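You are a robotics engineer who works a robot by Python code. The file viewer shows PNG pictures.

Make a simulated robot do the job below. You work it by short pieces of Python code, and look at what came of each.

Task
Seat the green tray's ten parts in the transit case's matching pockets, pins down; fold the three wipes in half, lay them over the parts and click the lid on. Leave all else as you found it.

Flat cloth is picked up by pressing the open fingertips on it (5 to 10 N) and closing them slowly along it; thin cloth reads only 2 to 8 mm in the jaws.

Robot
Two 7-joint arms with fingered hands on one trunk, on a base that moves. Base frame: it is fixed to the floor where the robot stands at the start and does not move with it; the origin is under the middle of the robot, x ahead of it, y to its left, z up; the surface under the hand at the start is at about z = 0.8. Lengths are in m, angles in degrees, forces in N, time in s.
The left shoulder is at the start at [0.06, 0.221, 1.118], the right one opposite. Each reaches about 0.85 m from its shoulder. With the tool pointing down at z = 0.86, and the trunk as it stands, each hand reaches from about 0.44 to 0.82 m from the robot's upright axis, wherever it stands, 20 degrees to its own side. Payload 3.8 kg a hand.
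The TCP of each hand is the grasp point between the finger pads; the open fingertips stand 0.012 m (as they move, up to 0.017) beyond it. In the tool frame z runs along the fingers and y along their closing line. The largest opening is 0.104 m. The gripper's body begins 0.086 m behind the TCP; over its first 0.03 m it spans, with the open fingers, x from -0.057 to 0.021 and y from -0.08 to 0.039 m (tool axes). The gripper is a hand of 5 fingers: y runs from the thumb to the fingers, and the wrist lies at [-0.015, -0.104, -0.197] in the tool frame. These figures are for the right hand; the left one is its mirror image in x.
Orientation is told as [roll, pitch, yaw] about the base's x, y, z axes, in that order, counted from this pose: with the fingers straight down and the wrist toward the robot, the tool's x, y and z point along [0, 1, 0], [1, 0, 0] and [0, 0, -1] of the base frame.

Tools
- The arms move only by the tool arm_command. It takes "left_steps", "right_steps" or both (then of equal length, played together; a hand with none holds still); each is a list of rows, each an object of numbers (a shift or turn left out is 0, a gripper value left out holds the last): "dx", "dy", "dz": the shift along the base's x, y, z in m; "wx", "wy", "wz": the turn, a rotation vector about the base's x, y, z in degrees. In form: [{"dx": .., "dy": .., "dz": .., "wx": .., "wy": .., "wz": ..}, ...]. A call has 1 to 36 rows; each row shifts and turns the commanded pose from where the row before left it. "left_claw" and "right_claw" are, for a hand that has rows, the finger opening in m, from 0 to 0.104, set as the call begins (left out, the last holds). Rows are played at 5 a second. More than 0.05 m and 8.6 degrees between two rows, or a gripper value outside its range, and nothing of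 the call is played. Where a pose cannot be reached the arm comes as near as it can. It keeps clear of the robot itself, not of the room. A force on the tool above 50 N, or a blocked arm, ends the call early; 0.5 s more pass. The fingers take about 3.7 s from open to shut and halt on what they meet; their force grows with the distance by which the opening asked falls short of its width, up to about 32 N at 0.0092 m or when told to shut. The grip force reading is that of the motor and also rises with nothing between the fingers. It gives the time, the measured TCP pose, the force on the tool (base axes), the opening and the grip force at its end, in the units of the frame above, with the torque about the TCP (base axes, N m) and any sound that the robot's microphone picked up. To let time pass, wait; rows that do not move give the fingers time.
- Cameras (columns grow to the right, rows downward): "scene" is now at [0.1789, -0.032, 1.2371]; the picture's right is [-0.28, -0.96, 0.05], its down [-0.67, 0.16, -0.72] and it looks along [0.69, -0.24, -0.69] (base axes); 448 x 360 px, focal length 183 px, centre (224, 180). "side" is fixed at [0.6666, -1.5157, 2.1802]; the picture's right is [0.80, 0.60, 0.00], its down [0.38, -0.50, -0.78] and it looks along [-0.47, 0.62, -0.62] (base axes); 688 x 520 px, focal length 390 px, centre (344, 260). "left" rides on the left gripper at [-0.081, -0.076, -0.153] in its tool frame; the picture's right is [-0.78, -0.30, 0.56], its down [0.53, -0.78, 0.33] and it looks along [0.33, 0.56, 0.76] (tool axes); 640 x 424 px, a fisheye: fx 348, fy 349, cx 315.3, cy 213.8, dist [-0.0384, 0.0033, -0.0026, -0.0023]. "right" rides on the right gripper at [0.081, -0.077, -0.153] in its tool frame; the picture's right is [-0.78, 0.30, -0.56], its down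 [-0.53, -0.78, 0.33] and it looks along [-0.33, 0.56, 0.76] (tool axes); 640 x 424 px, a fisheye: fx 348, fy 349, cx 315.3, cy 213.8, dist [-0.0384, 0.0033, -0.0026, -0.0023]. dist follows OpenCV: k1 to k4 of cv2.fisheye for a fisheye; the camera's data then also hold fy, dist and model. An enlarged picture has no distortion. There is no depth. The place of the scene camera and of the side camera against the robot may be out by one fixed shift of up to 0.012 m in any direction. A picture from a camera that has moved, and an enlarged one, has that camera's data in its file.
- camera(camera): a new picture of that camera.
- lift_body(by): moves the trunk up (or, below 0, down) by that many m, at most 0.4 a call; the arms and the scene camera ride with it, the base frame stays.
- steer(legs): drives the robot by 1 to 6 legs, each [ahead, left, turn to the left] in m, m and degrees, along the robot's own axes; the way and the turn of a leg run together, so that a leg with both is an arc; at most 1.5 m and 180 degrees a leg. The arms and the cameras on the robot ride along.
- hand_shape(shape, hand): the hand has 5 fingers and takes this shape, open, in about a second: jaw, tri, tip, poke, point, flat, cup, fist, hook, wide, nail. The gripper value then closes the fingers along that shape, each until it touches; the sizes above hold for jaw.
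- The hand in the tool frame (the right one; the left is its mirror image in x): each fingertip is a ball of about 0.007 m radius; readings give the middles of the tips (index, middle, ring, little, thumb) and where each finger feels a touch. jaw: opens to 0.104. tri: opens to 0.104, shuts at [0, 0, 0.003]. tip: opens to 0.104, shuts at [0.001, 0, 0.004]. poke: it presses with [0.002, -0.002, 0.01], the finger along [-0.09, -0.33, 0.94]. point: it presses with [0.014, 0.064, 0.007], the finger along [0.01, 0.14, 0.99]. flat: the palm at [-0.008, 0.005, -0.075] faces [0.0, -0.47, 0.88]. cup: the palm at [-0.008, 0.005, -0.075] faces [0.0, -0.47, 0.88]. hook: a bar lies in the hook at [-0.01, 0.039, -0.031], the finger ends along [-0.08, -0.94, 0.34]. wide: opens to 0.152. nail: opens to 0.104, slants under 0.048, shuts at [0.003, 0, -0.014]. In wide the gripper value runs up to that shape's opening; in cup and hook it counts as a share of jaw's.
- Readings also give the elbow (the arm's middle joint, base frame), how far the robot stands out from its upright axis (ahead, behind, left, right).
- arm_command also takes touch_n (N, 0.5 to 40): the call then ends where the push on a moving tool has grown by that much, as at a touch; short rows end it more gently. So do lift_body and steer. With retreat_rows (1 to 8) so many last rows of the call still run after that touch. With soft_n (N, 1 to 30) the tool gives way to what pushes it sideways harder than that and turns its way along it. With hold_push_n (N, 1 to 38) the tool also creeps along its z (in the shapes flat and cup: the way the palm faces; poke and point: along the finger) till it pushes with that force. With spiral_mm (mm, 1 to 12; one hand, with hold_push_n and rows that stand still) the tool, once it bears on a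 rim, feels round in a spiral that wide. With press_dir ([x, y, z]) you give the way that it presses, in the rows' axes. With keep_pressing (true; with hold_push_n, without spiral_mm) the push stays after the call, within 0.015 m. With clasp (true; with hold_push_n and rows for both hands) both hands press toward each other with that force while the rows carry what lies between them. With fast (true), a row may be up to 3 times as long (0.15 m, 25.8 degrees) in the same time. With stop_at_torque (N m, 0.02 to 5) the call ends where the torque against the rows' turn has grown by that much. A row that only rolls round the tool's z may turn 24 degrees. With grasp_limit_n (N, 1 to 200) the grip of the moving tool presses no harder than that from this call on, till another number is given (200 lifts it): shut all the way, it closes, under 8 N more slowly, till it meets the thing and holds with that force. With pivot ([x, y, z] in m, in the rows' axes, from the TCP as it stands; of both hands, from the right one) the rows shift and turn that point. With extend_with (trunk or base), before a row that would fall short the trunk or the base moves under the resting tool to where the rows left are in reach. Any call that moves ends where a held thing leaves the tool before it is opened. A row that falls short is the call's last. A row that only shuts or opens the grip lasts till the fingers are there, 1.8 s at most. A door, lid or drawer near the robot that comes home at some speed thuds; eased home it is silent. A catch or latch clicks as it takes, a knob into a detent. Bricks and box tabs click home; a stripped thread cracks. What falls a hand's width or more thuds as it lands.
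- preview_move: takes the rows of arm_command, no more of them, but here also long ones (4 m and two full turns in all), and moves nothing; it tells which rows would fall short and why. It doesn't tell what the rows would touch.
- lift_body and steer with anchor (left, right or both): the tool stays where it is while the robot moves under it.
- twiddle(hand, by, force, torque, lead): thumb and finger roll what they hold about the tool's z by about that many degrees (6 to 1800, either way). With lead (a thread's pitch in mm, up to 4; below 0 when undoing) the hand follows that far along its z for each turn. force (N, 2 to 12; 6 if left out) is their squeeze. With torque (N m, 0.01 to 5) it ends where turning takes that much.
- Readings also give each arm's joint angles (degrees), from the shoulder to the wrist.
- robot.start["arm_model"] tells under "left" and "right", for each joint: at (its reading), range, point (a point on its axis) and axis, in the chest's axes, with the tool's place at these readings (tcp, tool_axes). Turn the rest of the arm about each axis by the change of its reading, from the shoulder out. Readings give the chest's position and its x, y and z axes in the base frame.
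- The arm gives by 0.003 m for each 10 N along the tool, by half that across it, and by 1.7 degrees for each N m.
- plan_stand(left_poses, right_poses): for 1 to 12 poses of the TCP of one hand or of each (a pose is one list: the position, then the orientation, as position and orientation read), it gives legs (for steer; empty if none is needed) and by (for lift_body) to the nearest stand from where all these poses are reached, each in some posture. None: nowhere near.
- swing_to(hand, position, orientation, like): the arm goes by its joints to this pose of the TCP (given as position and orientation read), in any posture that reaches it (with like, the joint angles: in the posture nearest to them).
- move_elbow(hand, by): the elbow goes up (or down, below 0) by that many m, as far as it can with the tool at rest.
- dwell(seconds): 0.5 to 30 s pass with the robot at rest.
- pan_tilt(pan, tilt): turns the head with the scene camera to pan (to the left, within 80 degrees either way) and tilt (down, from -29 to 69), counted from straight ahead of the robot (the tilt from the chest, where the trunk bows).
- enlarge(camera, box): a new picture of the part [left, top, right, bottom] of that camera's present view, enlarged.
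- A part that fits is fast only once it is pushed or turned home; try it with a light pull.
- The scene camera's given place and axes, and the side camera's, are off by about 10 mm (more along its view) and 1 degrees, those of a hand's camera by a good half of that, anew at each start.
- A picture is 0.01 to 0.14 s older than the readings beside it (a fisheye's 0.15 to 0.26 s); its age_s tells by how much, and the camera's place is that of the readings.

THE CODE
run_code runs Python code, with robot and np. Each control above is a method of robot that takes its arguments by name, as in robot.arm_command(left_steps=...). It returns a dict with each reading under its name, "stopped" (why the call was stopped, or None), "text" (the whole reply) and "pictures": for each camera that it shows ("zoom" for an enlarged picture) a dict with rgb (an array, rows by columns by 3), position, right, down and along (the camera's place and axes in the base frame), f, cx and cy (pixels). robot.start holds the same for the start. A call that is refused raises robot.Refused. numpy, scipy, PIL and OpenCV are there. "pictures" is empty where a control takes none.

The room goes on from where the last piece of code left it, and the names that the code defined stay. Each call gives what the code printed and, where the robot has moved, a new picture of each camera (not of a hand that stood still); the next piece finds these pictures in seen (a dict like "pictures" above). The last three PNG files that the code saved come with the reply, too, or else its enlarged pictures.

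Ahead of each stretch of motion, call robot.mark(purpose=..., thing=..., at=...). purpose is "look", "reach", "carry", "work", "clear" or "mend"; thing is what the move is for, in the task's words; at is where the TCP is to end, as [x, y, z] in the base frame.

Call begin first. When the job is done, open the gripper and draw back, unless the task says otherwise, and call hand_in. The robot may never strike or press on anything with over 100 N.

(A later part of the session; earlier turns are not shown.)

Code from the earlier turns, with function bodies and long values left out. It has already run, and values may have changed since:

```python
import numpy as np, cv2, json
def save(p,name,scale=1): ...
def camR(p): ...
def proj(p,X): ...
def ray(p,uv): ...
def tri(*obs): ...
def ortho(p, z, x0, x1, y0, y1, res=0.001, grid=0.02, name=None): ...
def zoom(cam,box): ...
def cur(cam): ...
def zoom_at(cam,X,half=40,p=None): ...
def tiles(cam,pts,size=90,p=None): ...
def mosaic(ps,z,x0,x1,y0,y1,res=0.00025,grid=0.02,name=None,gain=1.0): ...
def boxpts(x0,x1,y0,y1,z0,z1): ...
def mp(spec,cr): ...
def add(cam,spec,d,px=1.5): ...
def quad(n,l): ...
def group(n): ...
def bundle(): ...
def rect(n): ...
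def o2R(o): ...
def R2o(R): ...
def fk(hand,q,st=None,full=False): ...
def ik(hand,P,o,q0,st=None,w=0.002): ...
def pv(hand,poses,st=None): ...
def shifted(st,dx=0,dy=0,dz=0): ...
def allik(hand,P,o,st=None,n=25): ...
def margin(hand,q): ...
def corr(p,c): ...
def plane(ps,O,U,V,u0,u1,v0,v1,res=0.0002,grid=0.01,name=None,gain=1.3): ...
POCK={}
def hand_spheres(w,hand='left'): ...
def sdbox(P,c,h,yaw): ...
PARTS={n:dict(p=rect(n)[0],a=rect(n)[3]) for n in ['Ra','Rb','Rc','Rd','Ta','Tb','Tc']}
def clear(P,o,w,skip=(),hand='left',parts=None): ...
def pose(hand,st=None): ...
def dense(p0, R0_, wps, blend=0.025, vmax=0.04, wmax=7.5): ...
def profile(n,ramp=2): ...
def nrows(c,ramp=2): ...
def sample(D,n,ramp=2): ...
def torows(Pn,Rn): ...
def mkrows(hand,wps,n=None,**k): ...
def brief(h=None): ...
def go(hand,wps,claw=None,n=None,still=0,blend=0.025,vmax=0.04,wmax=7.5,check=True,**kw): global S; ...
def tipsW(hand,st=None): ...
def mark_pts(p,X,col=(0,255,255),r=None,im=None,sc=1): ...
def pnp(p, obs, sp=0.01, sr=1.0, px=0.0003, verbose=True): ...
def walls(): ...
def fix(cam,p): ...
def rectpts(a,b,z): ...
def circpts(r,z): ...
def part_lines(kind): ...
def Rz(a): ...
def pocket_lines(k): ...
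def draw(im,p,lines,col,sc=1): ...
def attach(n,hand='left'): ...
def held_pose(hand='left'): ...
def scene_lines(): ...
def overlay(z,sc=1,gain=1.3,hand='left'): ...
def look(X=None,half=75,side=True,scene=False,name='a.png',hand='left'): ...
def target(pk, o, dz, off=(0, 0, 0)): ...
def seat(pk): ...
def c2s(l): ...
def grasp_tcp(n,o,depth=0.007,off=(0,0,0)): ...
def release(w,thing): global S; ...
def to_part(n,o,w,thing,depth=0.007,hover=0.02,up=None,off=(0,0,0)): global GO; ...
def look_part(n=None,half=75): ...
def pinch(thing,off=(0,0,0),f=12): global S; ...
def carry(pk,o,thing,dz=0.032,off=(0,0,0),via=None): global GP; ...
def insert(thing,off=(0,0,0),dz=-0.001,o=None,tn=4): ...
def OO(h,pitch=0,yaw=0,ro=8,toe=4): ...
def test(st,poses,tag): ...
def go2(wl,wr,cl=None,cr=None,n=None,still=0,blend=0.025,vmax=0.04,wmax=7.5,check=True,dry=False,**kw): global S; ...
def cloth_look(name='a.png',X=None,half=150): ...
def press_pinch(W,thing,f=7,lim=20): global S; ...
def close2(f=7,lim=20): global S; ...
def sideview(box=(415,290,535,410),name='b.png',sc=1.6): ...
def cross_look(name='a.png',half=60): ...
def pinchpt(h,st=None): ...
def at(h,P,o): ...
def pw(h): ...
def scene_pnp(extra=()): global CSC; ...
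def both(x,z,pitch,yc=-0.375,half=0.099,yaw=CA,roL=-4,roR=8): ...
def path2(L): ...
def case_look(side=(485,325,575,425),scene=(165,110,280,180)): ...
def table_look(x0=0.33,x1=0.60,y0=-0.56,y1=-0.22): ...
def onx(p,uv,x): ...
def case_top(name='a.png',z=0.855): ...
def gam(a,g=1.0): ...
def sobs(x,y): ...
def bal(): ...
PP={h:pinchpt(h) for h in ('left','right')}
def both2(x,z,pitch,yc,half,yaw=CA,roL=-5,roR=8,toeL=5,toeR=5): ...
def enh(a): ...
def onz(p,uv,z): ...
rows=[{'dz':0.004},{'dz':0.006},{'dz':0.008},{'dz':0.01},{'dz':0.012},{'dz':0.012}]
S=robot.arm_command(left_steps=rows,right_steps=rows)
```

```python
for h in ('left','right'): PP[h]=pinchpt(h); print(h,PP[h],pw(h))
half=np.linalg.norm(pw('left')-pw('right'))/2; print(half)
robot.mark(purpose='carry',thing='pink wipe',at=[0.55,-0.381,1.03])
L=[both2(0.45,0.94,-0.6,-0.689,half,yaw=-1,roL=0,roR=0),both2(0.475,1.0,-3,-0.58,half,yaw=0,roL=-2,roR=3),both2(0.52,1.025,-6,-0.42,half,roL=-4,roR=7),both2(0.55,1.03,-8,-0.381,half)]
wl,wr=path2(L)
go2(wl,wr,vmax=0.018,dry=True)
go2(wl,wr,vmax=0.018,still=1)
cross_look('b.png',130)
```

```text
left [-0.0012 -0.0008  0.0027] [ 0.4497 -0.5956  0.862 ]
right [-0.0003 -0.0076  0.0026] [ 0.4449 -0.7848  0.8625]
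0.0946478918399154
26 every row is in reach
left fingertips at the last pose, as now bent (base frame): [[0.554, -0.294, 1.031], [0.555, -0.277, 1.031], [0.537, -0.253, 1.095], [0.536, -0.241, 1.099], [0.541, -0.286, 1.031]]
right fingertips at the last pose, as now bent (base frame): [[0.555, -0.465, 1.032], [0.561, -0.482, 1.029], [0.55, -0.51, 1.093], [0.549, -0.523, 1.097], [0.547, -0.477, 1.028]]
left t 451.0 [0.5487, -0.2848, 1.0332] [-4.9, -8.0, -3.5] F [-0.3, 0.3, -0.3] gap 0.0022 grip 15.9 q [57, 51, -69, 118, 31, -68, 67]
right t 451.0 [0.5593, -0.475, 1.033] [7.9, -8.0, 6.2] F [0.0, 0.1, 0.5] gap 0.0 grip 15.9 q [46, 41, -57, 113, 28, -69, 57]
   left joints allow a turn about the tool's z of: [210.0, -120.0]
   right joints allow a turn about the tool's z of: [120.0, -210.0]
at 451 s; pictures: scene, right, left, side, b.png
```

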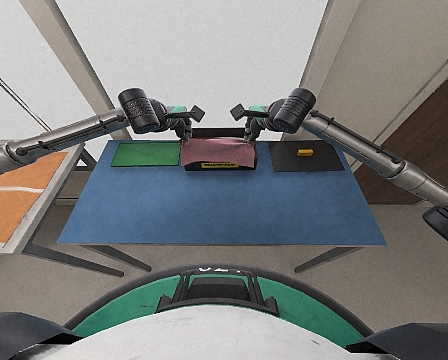

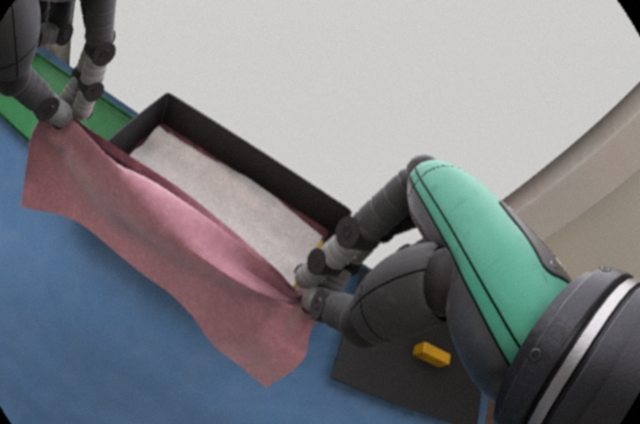

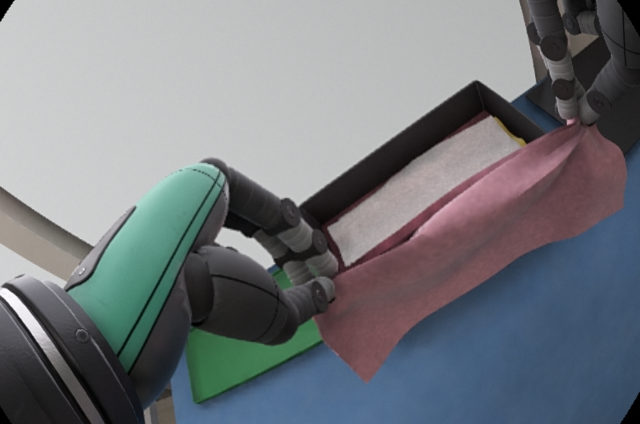

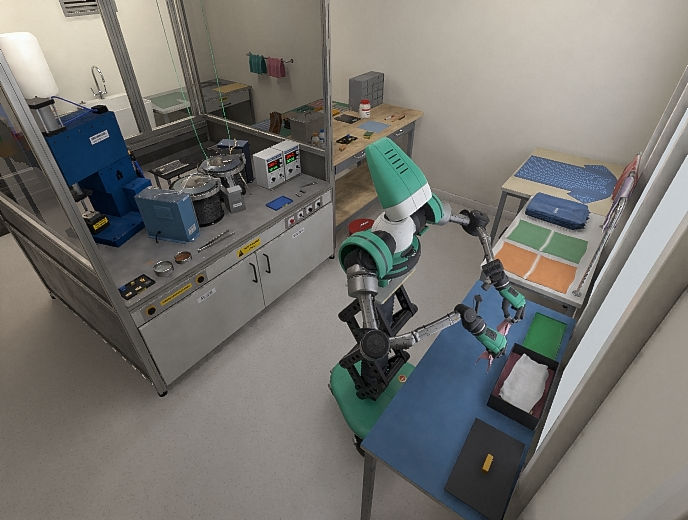

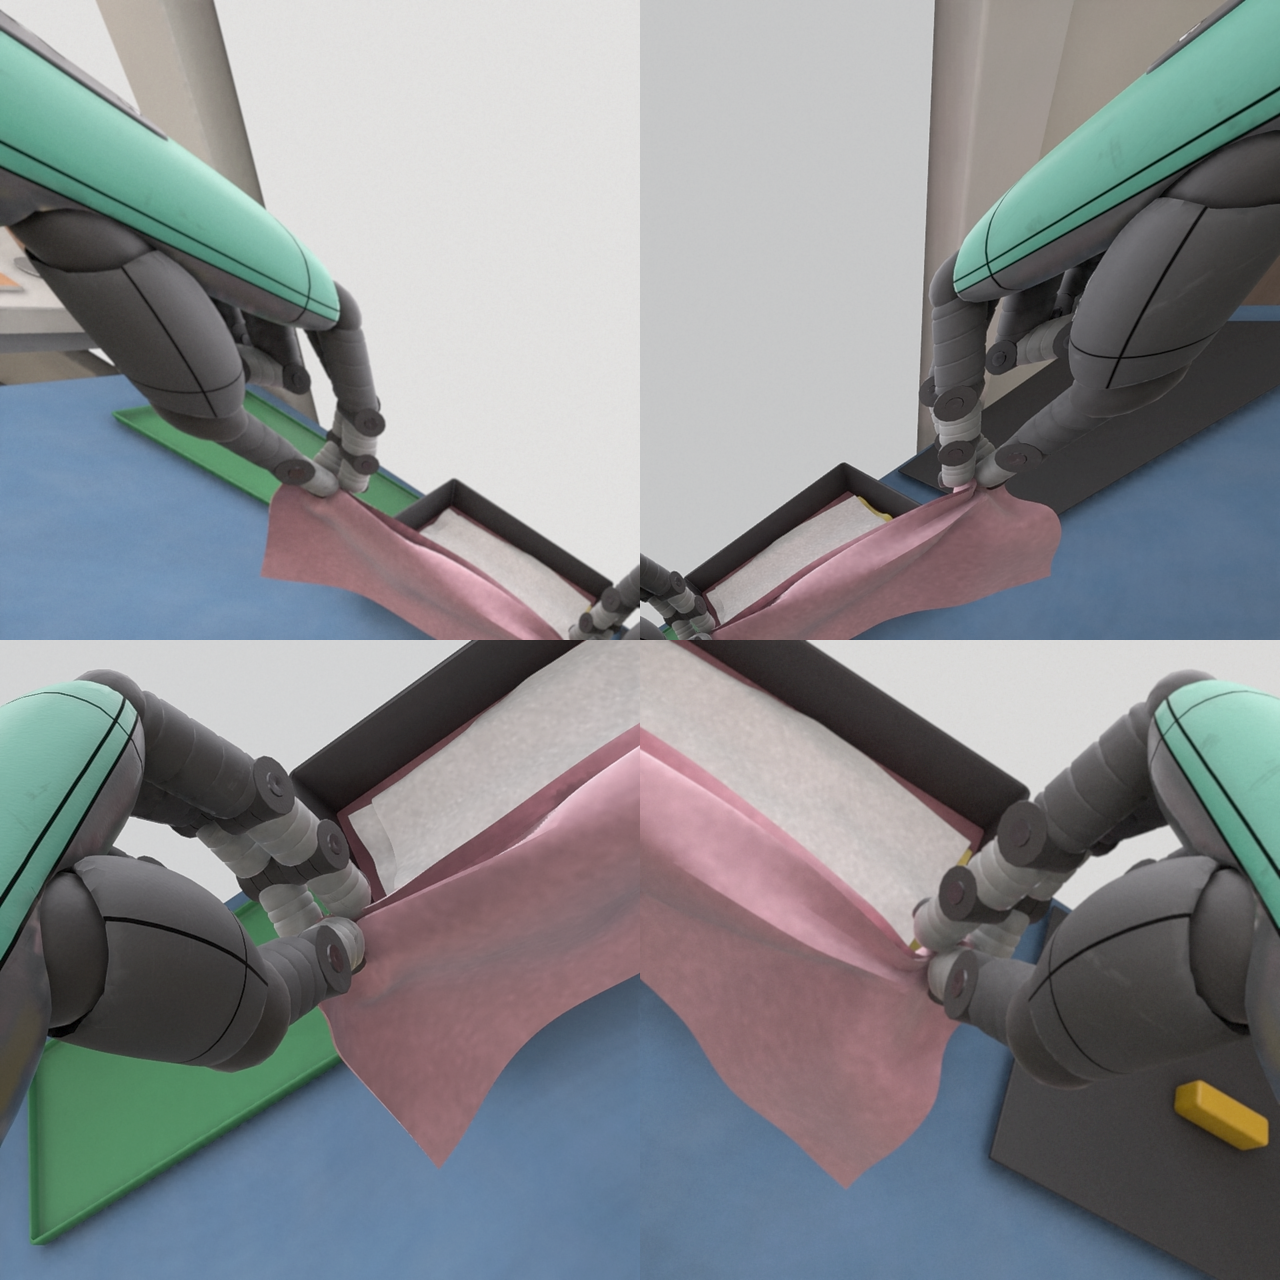

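```python
zs=fix('scene',zoom('scene',[172,112,272,187])); save(zs,'a.png',1.5)
zd=fix('side',zoom('side',[465,310,535,380])); save(zd,'b.png',1.5)
print(zs['rgb'].shape,zd['rgb'].shape)
```

```text
(360, 448, 3) (520, 688, 3)
at 451 s; pictures: a.png, b.png
```

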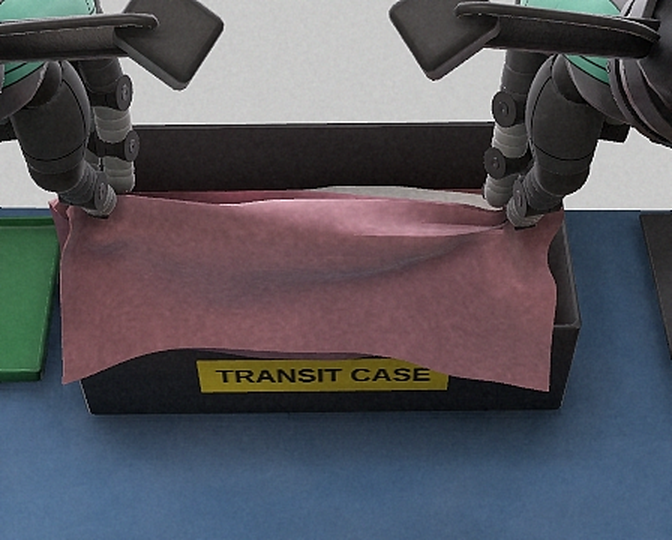

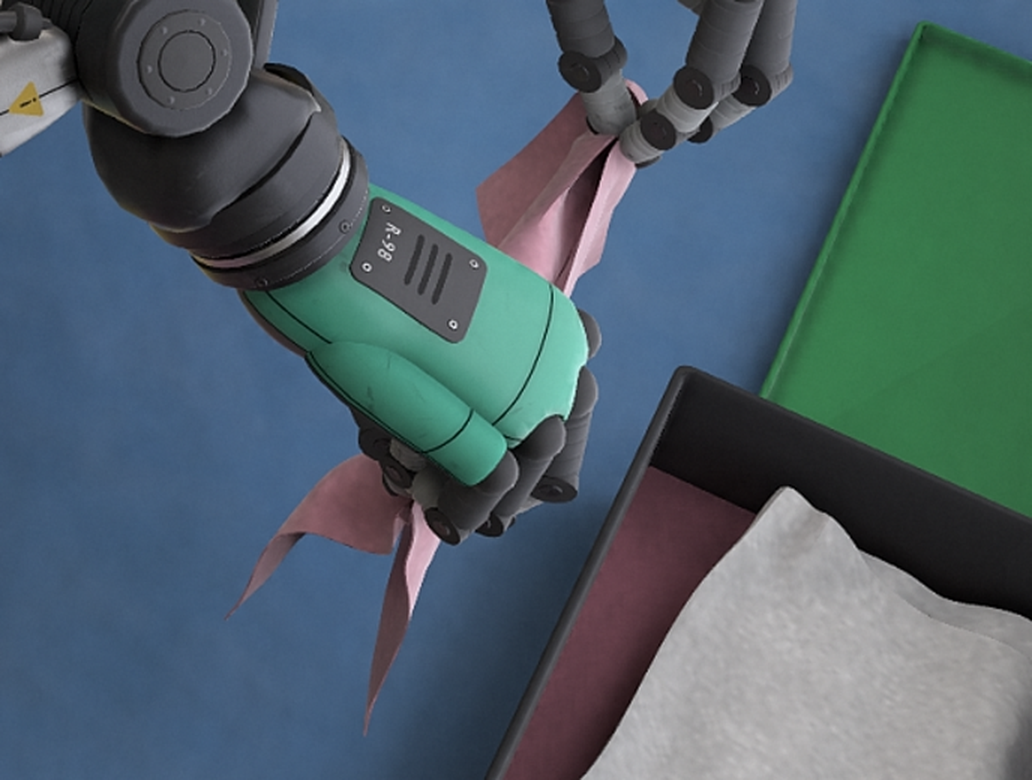

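```python
NR=tri((zs,(548/1.5,391/1.5)),(zd,(226/1.5,616/1.5))); print('near right',NR)
pl=fix('left',cur('left')) if 'cur' in globals() else None
pr=fix('right',cur('right'))
print('near left',tri((zs,(63/1.5,383/1.5)),(pl,(367,382)),(pr,(23,206))))
print('near right',tri((zs,(548/1.5,391/1.5)),(pr,(266,387)),(pl,(622,213))))
def ony(p,uv,y):
    o,d=ray(p,uv) if len(ray(p,uv))==2 else (np.array(p['position']),ray(p,uv)); return o+d*(y-o[1])/d[1]
for y in (-0.495,-0.505,-0.515): print('far right',ony(zd,(365/1.5,735/1.5),y))
for y in (-0.25,-0.26,-0.27): print('far left?',ony(zd,(602/1.5,260/1.5),y))
print(pw('left'),pw('right'))
```

```text
near right (array([ 0.505 , -0.4974,  0.9403]), array([0.0014, 0.0014]))
near left (array([ 0.5079, -0.2558,  0.9358]), array([0.001 , 0.0009, 0.0004]))
near right (array([ 0.5034, -0.4968,  0.9393]), array([0.0016, 0.0011, 0.0015]))
far right [ 0.5596 -0.495   0.9173]
far right [ 0.5606 -0.505   0.9296]
far right [ 0.5616 -0.515   0.9418]
far left? [ 0.5538 -0.25    0.9286]
far left? [ 0.5547 -0.26    0.9384]
far left? [ 0.5555 -0.27    0.9483]
[ 0.5482 -0.2862  1.0305] [ 0.5522 -0.4757  1.0294]
at 451 s; pictures: none, as the robot has not moved
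```

```python
robot.mark(purpose='carry',thing='pink wipe',at=[0.733,-0.381,0.886])
L=[both2(0.60,1.018,-4,-0.381,half),both2(0.640,0.997,0,-0.382,half),both2(0.650,0.972,2,-0.382,half)]
wl,wr=path2(L)
go2(wl,wr,vmax=0.012,dry=True)
go2(wl,wr,vmax=0.012,still=1)
print(pw('left'),pw('right'))
case_look(side=(485,315,575,425),scene=(165,100,280,180))
```

```text
13 every row is in reach
left fingertips at the last pose, as now bent (base frame): [[0.653, -0.295, 0.972], [0.654, -0.278, 0.971], [0.648, -0.255, 1.038], [0.648, -0.242, 1.041], [0.641, -0.287, 0.973]]
right fingertips at the last pose, as now bent (base frame): [[0.656, -0.466, 0.974], [0.661, -0.483, 0.971], [0.662, -0.51, 1.036], [0.662, -0.523, 1.04], [0.647, -0.478, 0.972]]
left t 454.4 [0.6487, -0.2856, 0.9744] [-5.3, 1.7, -3.9] F [-0.4, 0.4, 0.0] gap 0.0022 grip 16.0 q [61, 33, -69, 81, 44, -60, 48]
right t 454.4 [0.6596, -0.4753, 0.9742] [8.1, 1.8, 6.4] F [-0.1, 0.1, 0.4] gap 0.0 grip 15.8 q [56, 25, -59, 75, 41, -61, 39]
   left joints allow a turn about the tool's z of: [80.0, -90.0]
   right joints allow a turn about the tool's z of: [80.0, -70.0]
[ 0.6478 -0.287   0.9718] [ 0.652  -0.4761  0.9718]
at 455 s; pictures: scene, right, left, side, a.png, b.png, c.png
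```

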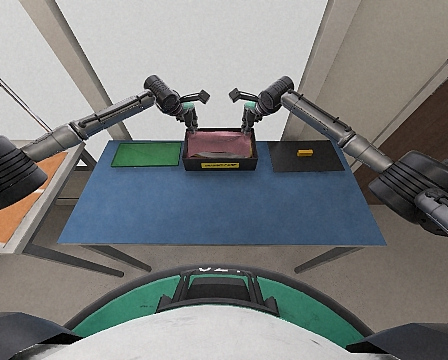

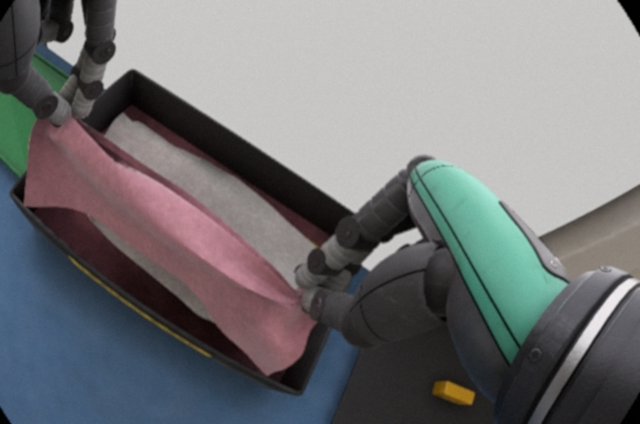

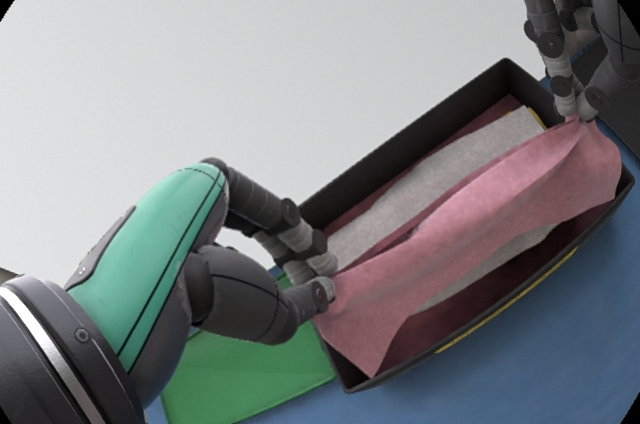

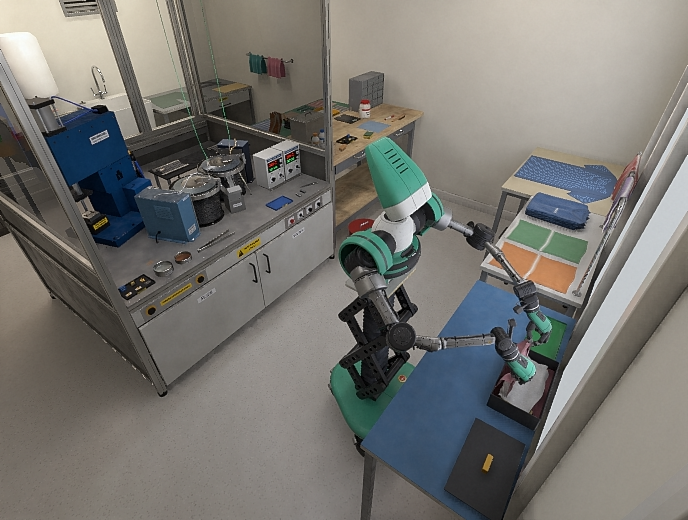

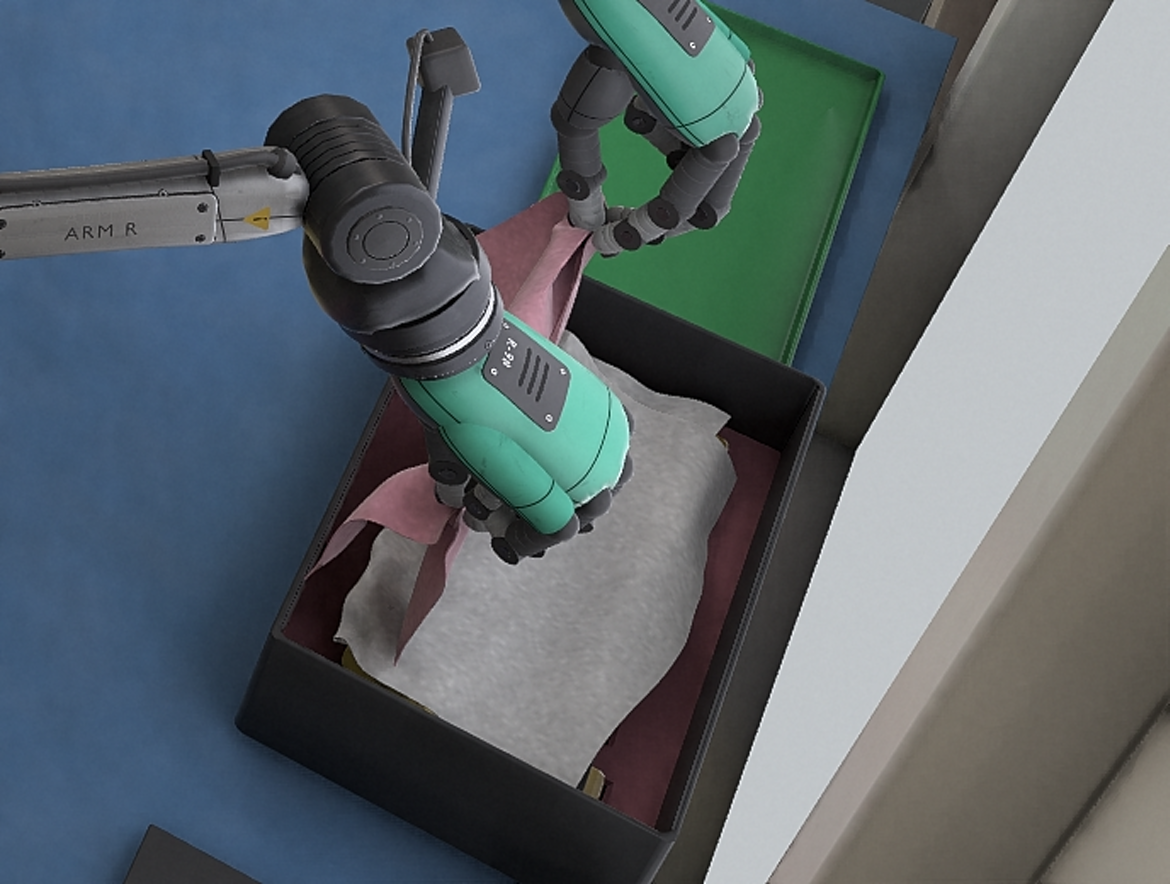

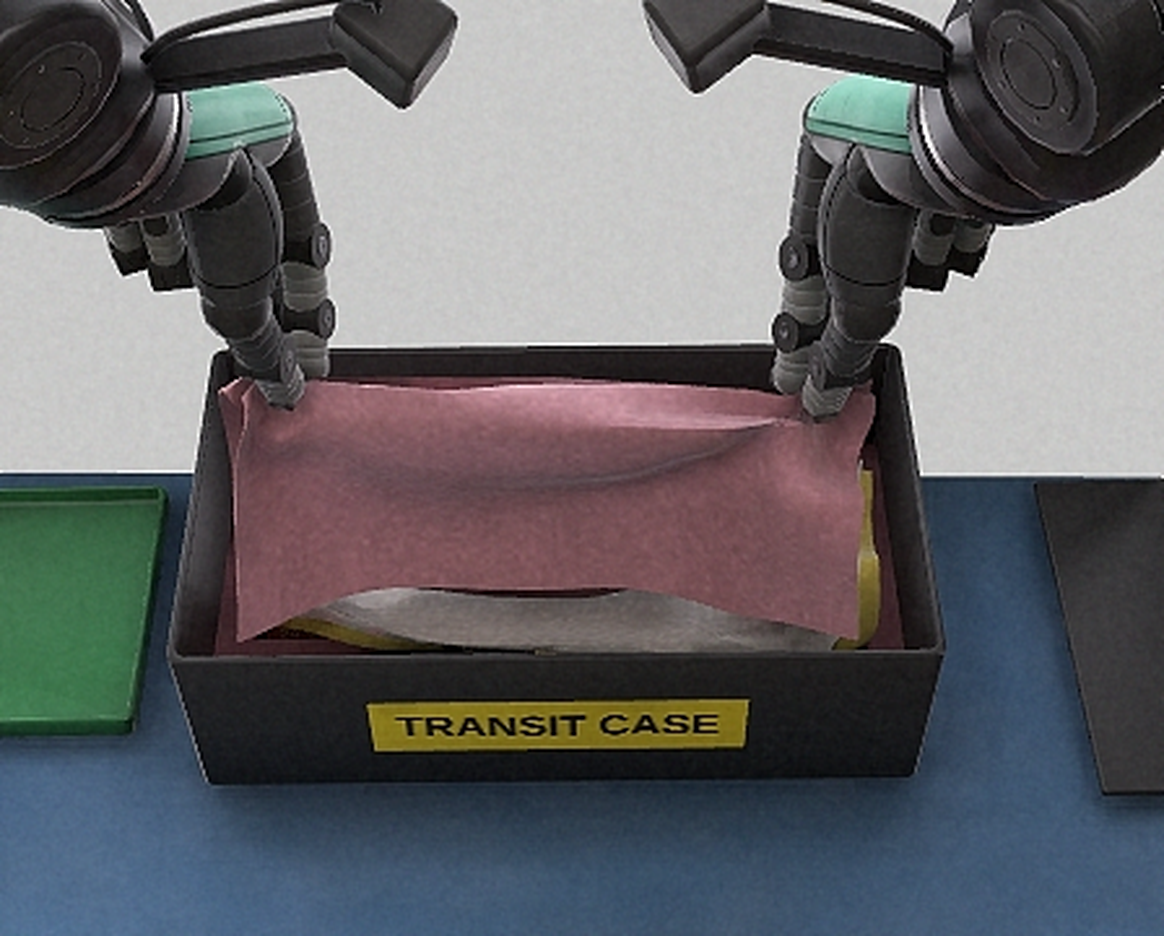

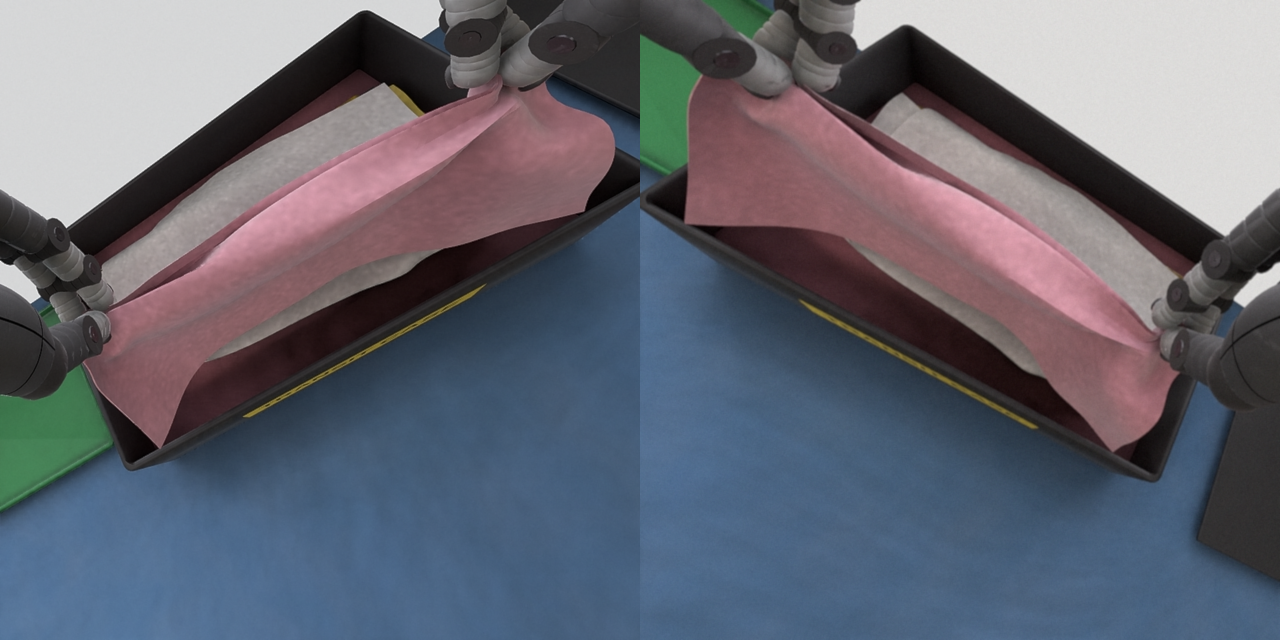

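```python
print(PARTS); print(POCK)
z=fix('side',zoom('side',[515,395,545,420])); save(z,'a.png',1.3)
print(onz(z,(np.array([595,780])/1.7*np.array([120/688*1,0])[0],0)[0:1] and (344,260),0.85))
```

```text
{'Ra': {'p': array([ 0.7311, -0.4361,  0.8499]), 'a': 91.37, 'pk': 'B4'}, 'Rb': {'p': array([ 0.7284, -0.3242,  0.8499]), 'a': 91.37, 'pk': 'B2'}, 'Rc': {'p': array([ 0.6654, -0.2697,  0.8499]), 'a': 91.37, 'pk': 'F1'}, 'Rd': {'p': array([ 0.6708, -0.4935,  0.8499]), 'a': 91.37, 'pk': 'F5'}, 'Ta': {'p': array([ 0.6681, -0.3816,  0.8499]), 'a': 91.37, 'pk': 'F3'}, 'Tb': {'p': array([ 0.7271, -0.2682,  0.8499]), 'a': 91.37, 'pk': 'B1'}, 'Tc': {'p': array([ 0.7325, -0.492 ,  0.8499]), 'a': 91.37, 'pk': 'B5'}, 'c1': {'p': array([ 0.6694, -0.4376,  0.8499]), 'a': 91.37, 'pk': 'F4'}, 'c2': {'p': array([ 0.6668, -0.3256,  0.8499]), 'a': 91.37, 'pk': 'F2'}, 'c3': {'p': array([ 0.7298, -0.3801,  0.8499]), 'a': 91.37, 'pk': 'B3'}}
{'F1': array([ 0.6654, -0.2697,  0.8266]), 'B1': array([ 0.7271, -0.2682,  0.8266]), 'F2': array([ 0.6668, -0.3256,  0.8266]), 'B2': array([ 0.7284, -0.3242,  0.8266]), 'F3': array([ 0.6681, -0.3816,  0.8266]), 'B3': array([ 0.7298, -0.3801,  0.8266]), 'F4': array([ 0.6694, -0.4376,  0.8266]), 'B4': array([ 0.7311, -0.4361,  0.8266]), 'F5': array([ 0.6708, -0.4935,  0.8266]), 'B5': array([ 0.7325, -0.492 ,  0.8266])}
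[ 0.7338 -0.4763  0.85  ]
at 455 s; pictures: a.png
```

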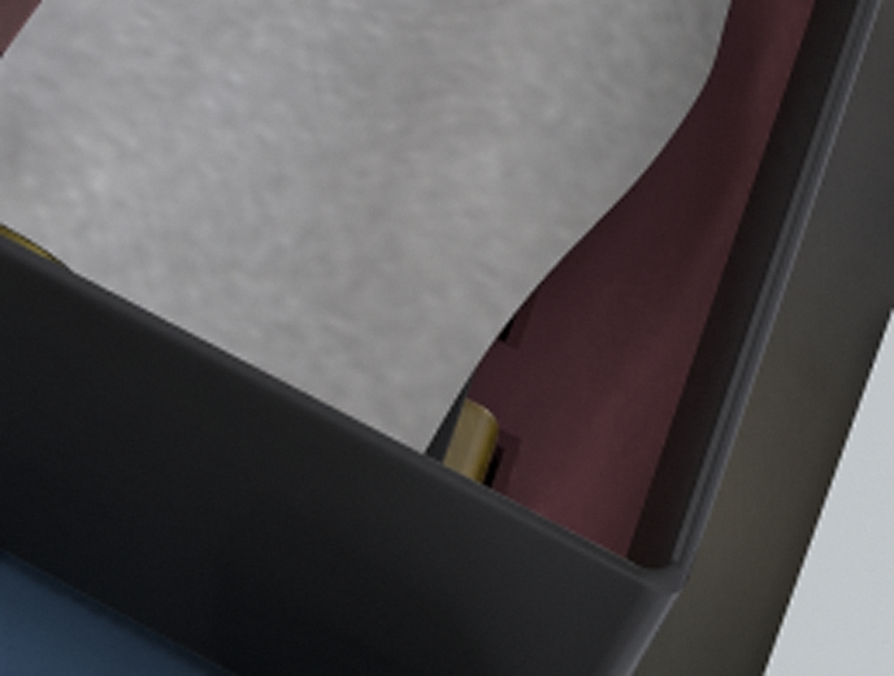

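```python
yc=-0.384
L=[both2(0.655,0.958,2,yc,half),both2(0.664,0.947,2,yc,half),both2(0.683,0.931,1,yc,half),both2(0.708,0.909,-1,yc,half),both2(0.737,0.887,-4,yc,half)]
wl,wr=path2(L)
go2(wl,wr,vmax=0.011,dry=True)
go2(wl,wr,vmax=0.011,still=1)
print(pw('left'),pw('right'))
case_look(side=(485,315,575,425),scene=(165,100,280,180))
```

```text
14 every row is in reach
left fingertips at the last pose, as now bent (base frame): [[0.741, -0.298, 0.887], [0.742, -0.281, 0.887], [0.729, -0.257, 0.952], [0.728, -0.245, 0.956], [0.728, -0.29, 0.888]]
right fingertips at the last pose, as now bent (base frame): [[0.743, -0.468, 0.89], [0.748, -0.486, 0.886], [0.743, -0.513, 0.951], [0.742, -0.526, 0.955], [0.734, -0.48, 0.887]]
left t 458.1 [0.7355, -0.2877, 0.8901] [-4.8, -3.7, -3.2] F [-0.4, -0.2, -0.3] gap 0.0022 grip 16.6 q [62, 12, -71, 38, 45, -37, 34]
right t 458.1 [0.7469, -0.478, 0.89] [8.2, -3.9, 6.6] F [-0.1, 0.4, 0.7] gap 0.0 grip 15.7 q [64, -2, -54, 15, 52, -31, 8]
   left joints allow a turn about the tool's z of: [10.0, -30.0]
   right joints allow a turn about the tool's z of: [0.0, 0.0]
[ 0.7348 -0.2891  0.8874] [ 0.7395 -0.4788  0.8869]
at 458 s; pictures: scene, right, left, side, a.png, b.png, c.png
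```

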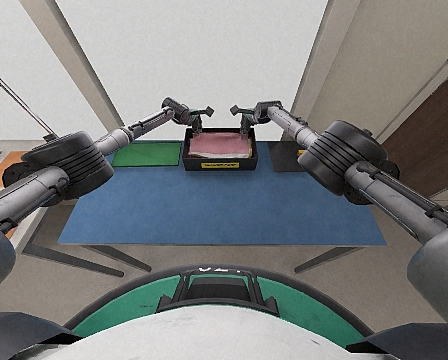

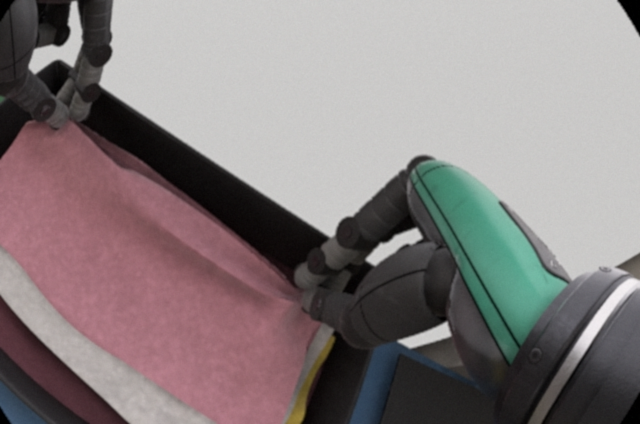

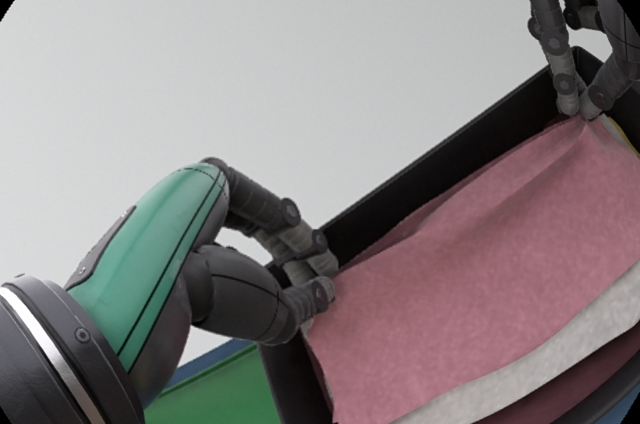

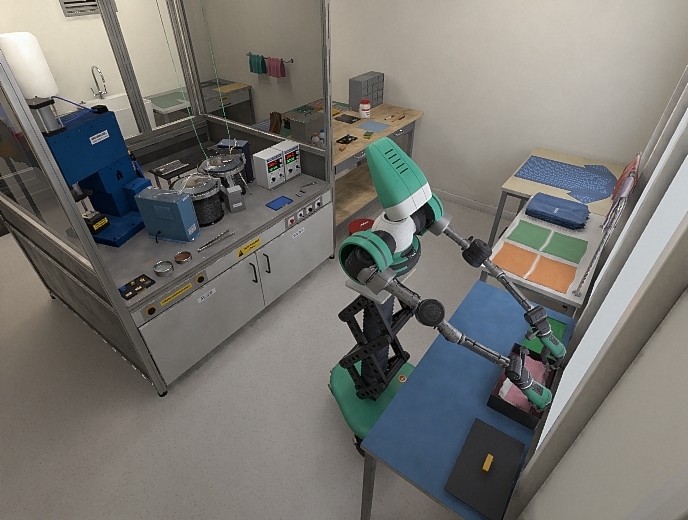

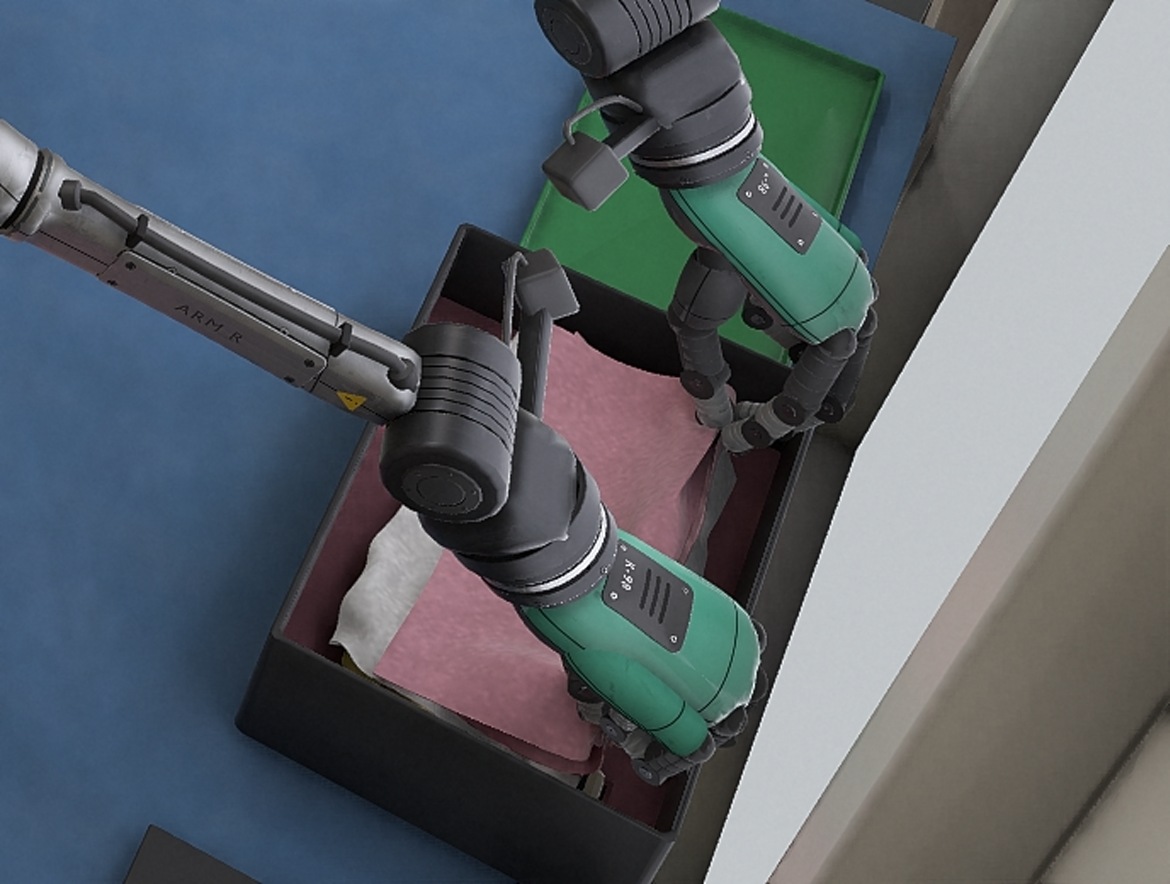

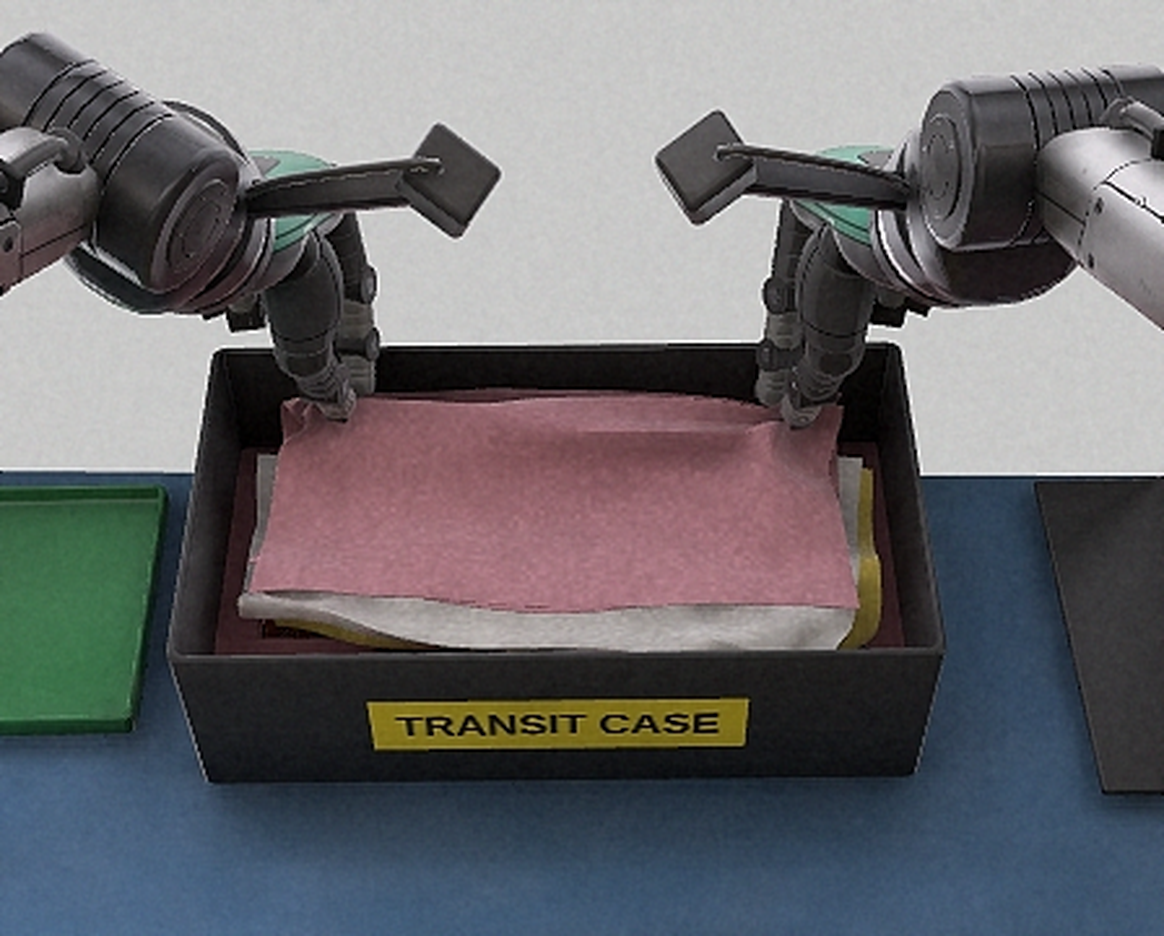

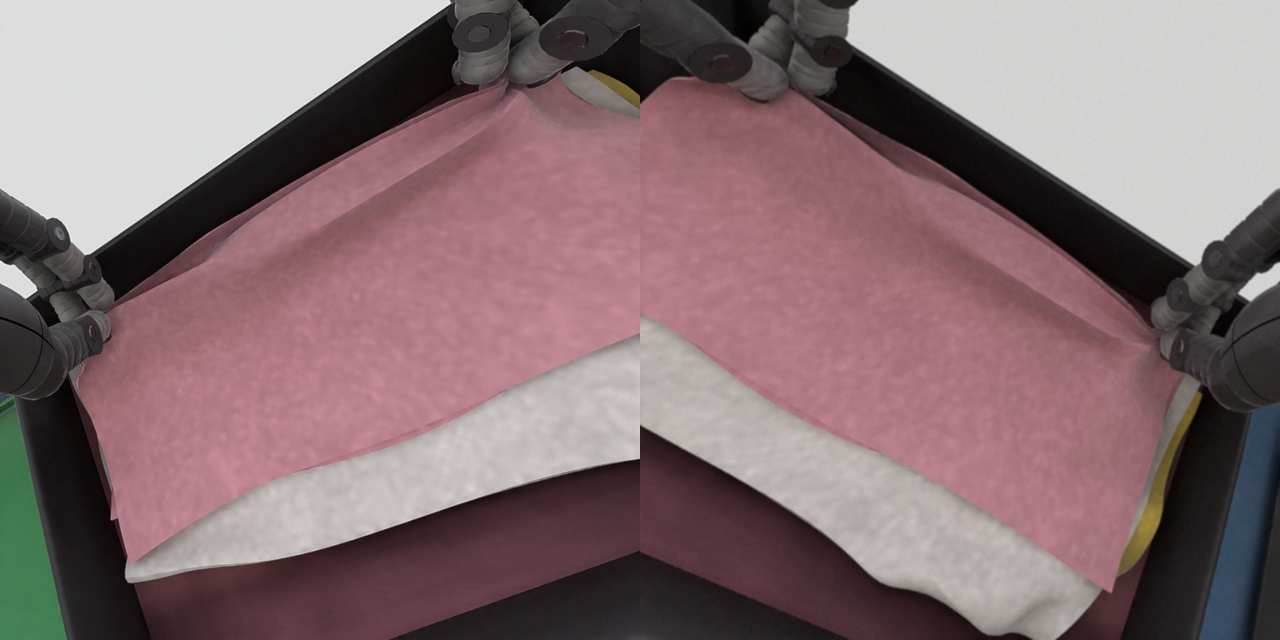

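```python
robot.mark(purpose='clear',thing='pink wipe',at=[0.71,-0.384,0.95])
rows=[{'dx':0.0}]*4+[{'dz':0.008},{'dz':0.014,'dx':-0.002},{'dz':0.02,'dx':-0.006},{'dz':0.018,'dx':-0.012}]
print(robot.preview_move(left_steps=rows,right_steps=rows)['text'][:60])
S=robot.arm_command(left_steps=rows,right_steps=rows,left_claw=0.022,right_claw=0.022); brief()
case_look(side=(485,315,575,425),scene=(165,100,280,180))
```

```text
every row is in reach
left fingertips at the last pose, as n
left t 460.9 [0.7149, -0.2879, 0.9506] [-4.6, -3.9, -3.1] F [-0.5, 0.4, 0.0] gap 0.0224 grip 0.0 q [63, 23, -72, 61, 42, -48, 43]
right t 460.9 [0.7263, -0.4784, 0.9503] [8.1, -4.2, 6.5] F [0.3, -0.1, 0.7] gap 0.021 grip 0.1 q [60, 16, -60, 52, 42, -46, 31]
   left joints allow a turn about the tool's z of: [50.0, -60.0]
   right joints allow a turn about the tool's z of: [50.0, -30.0]
at 461 s; pictures: scene, right, left, side, a.png, b.png, c.png
```

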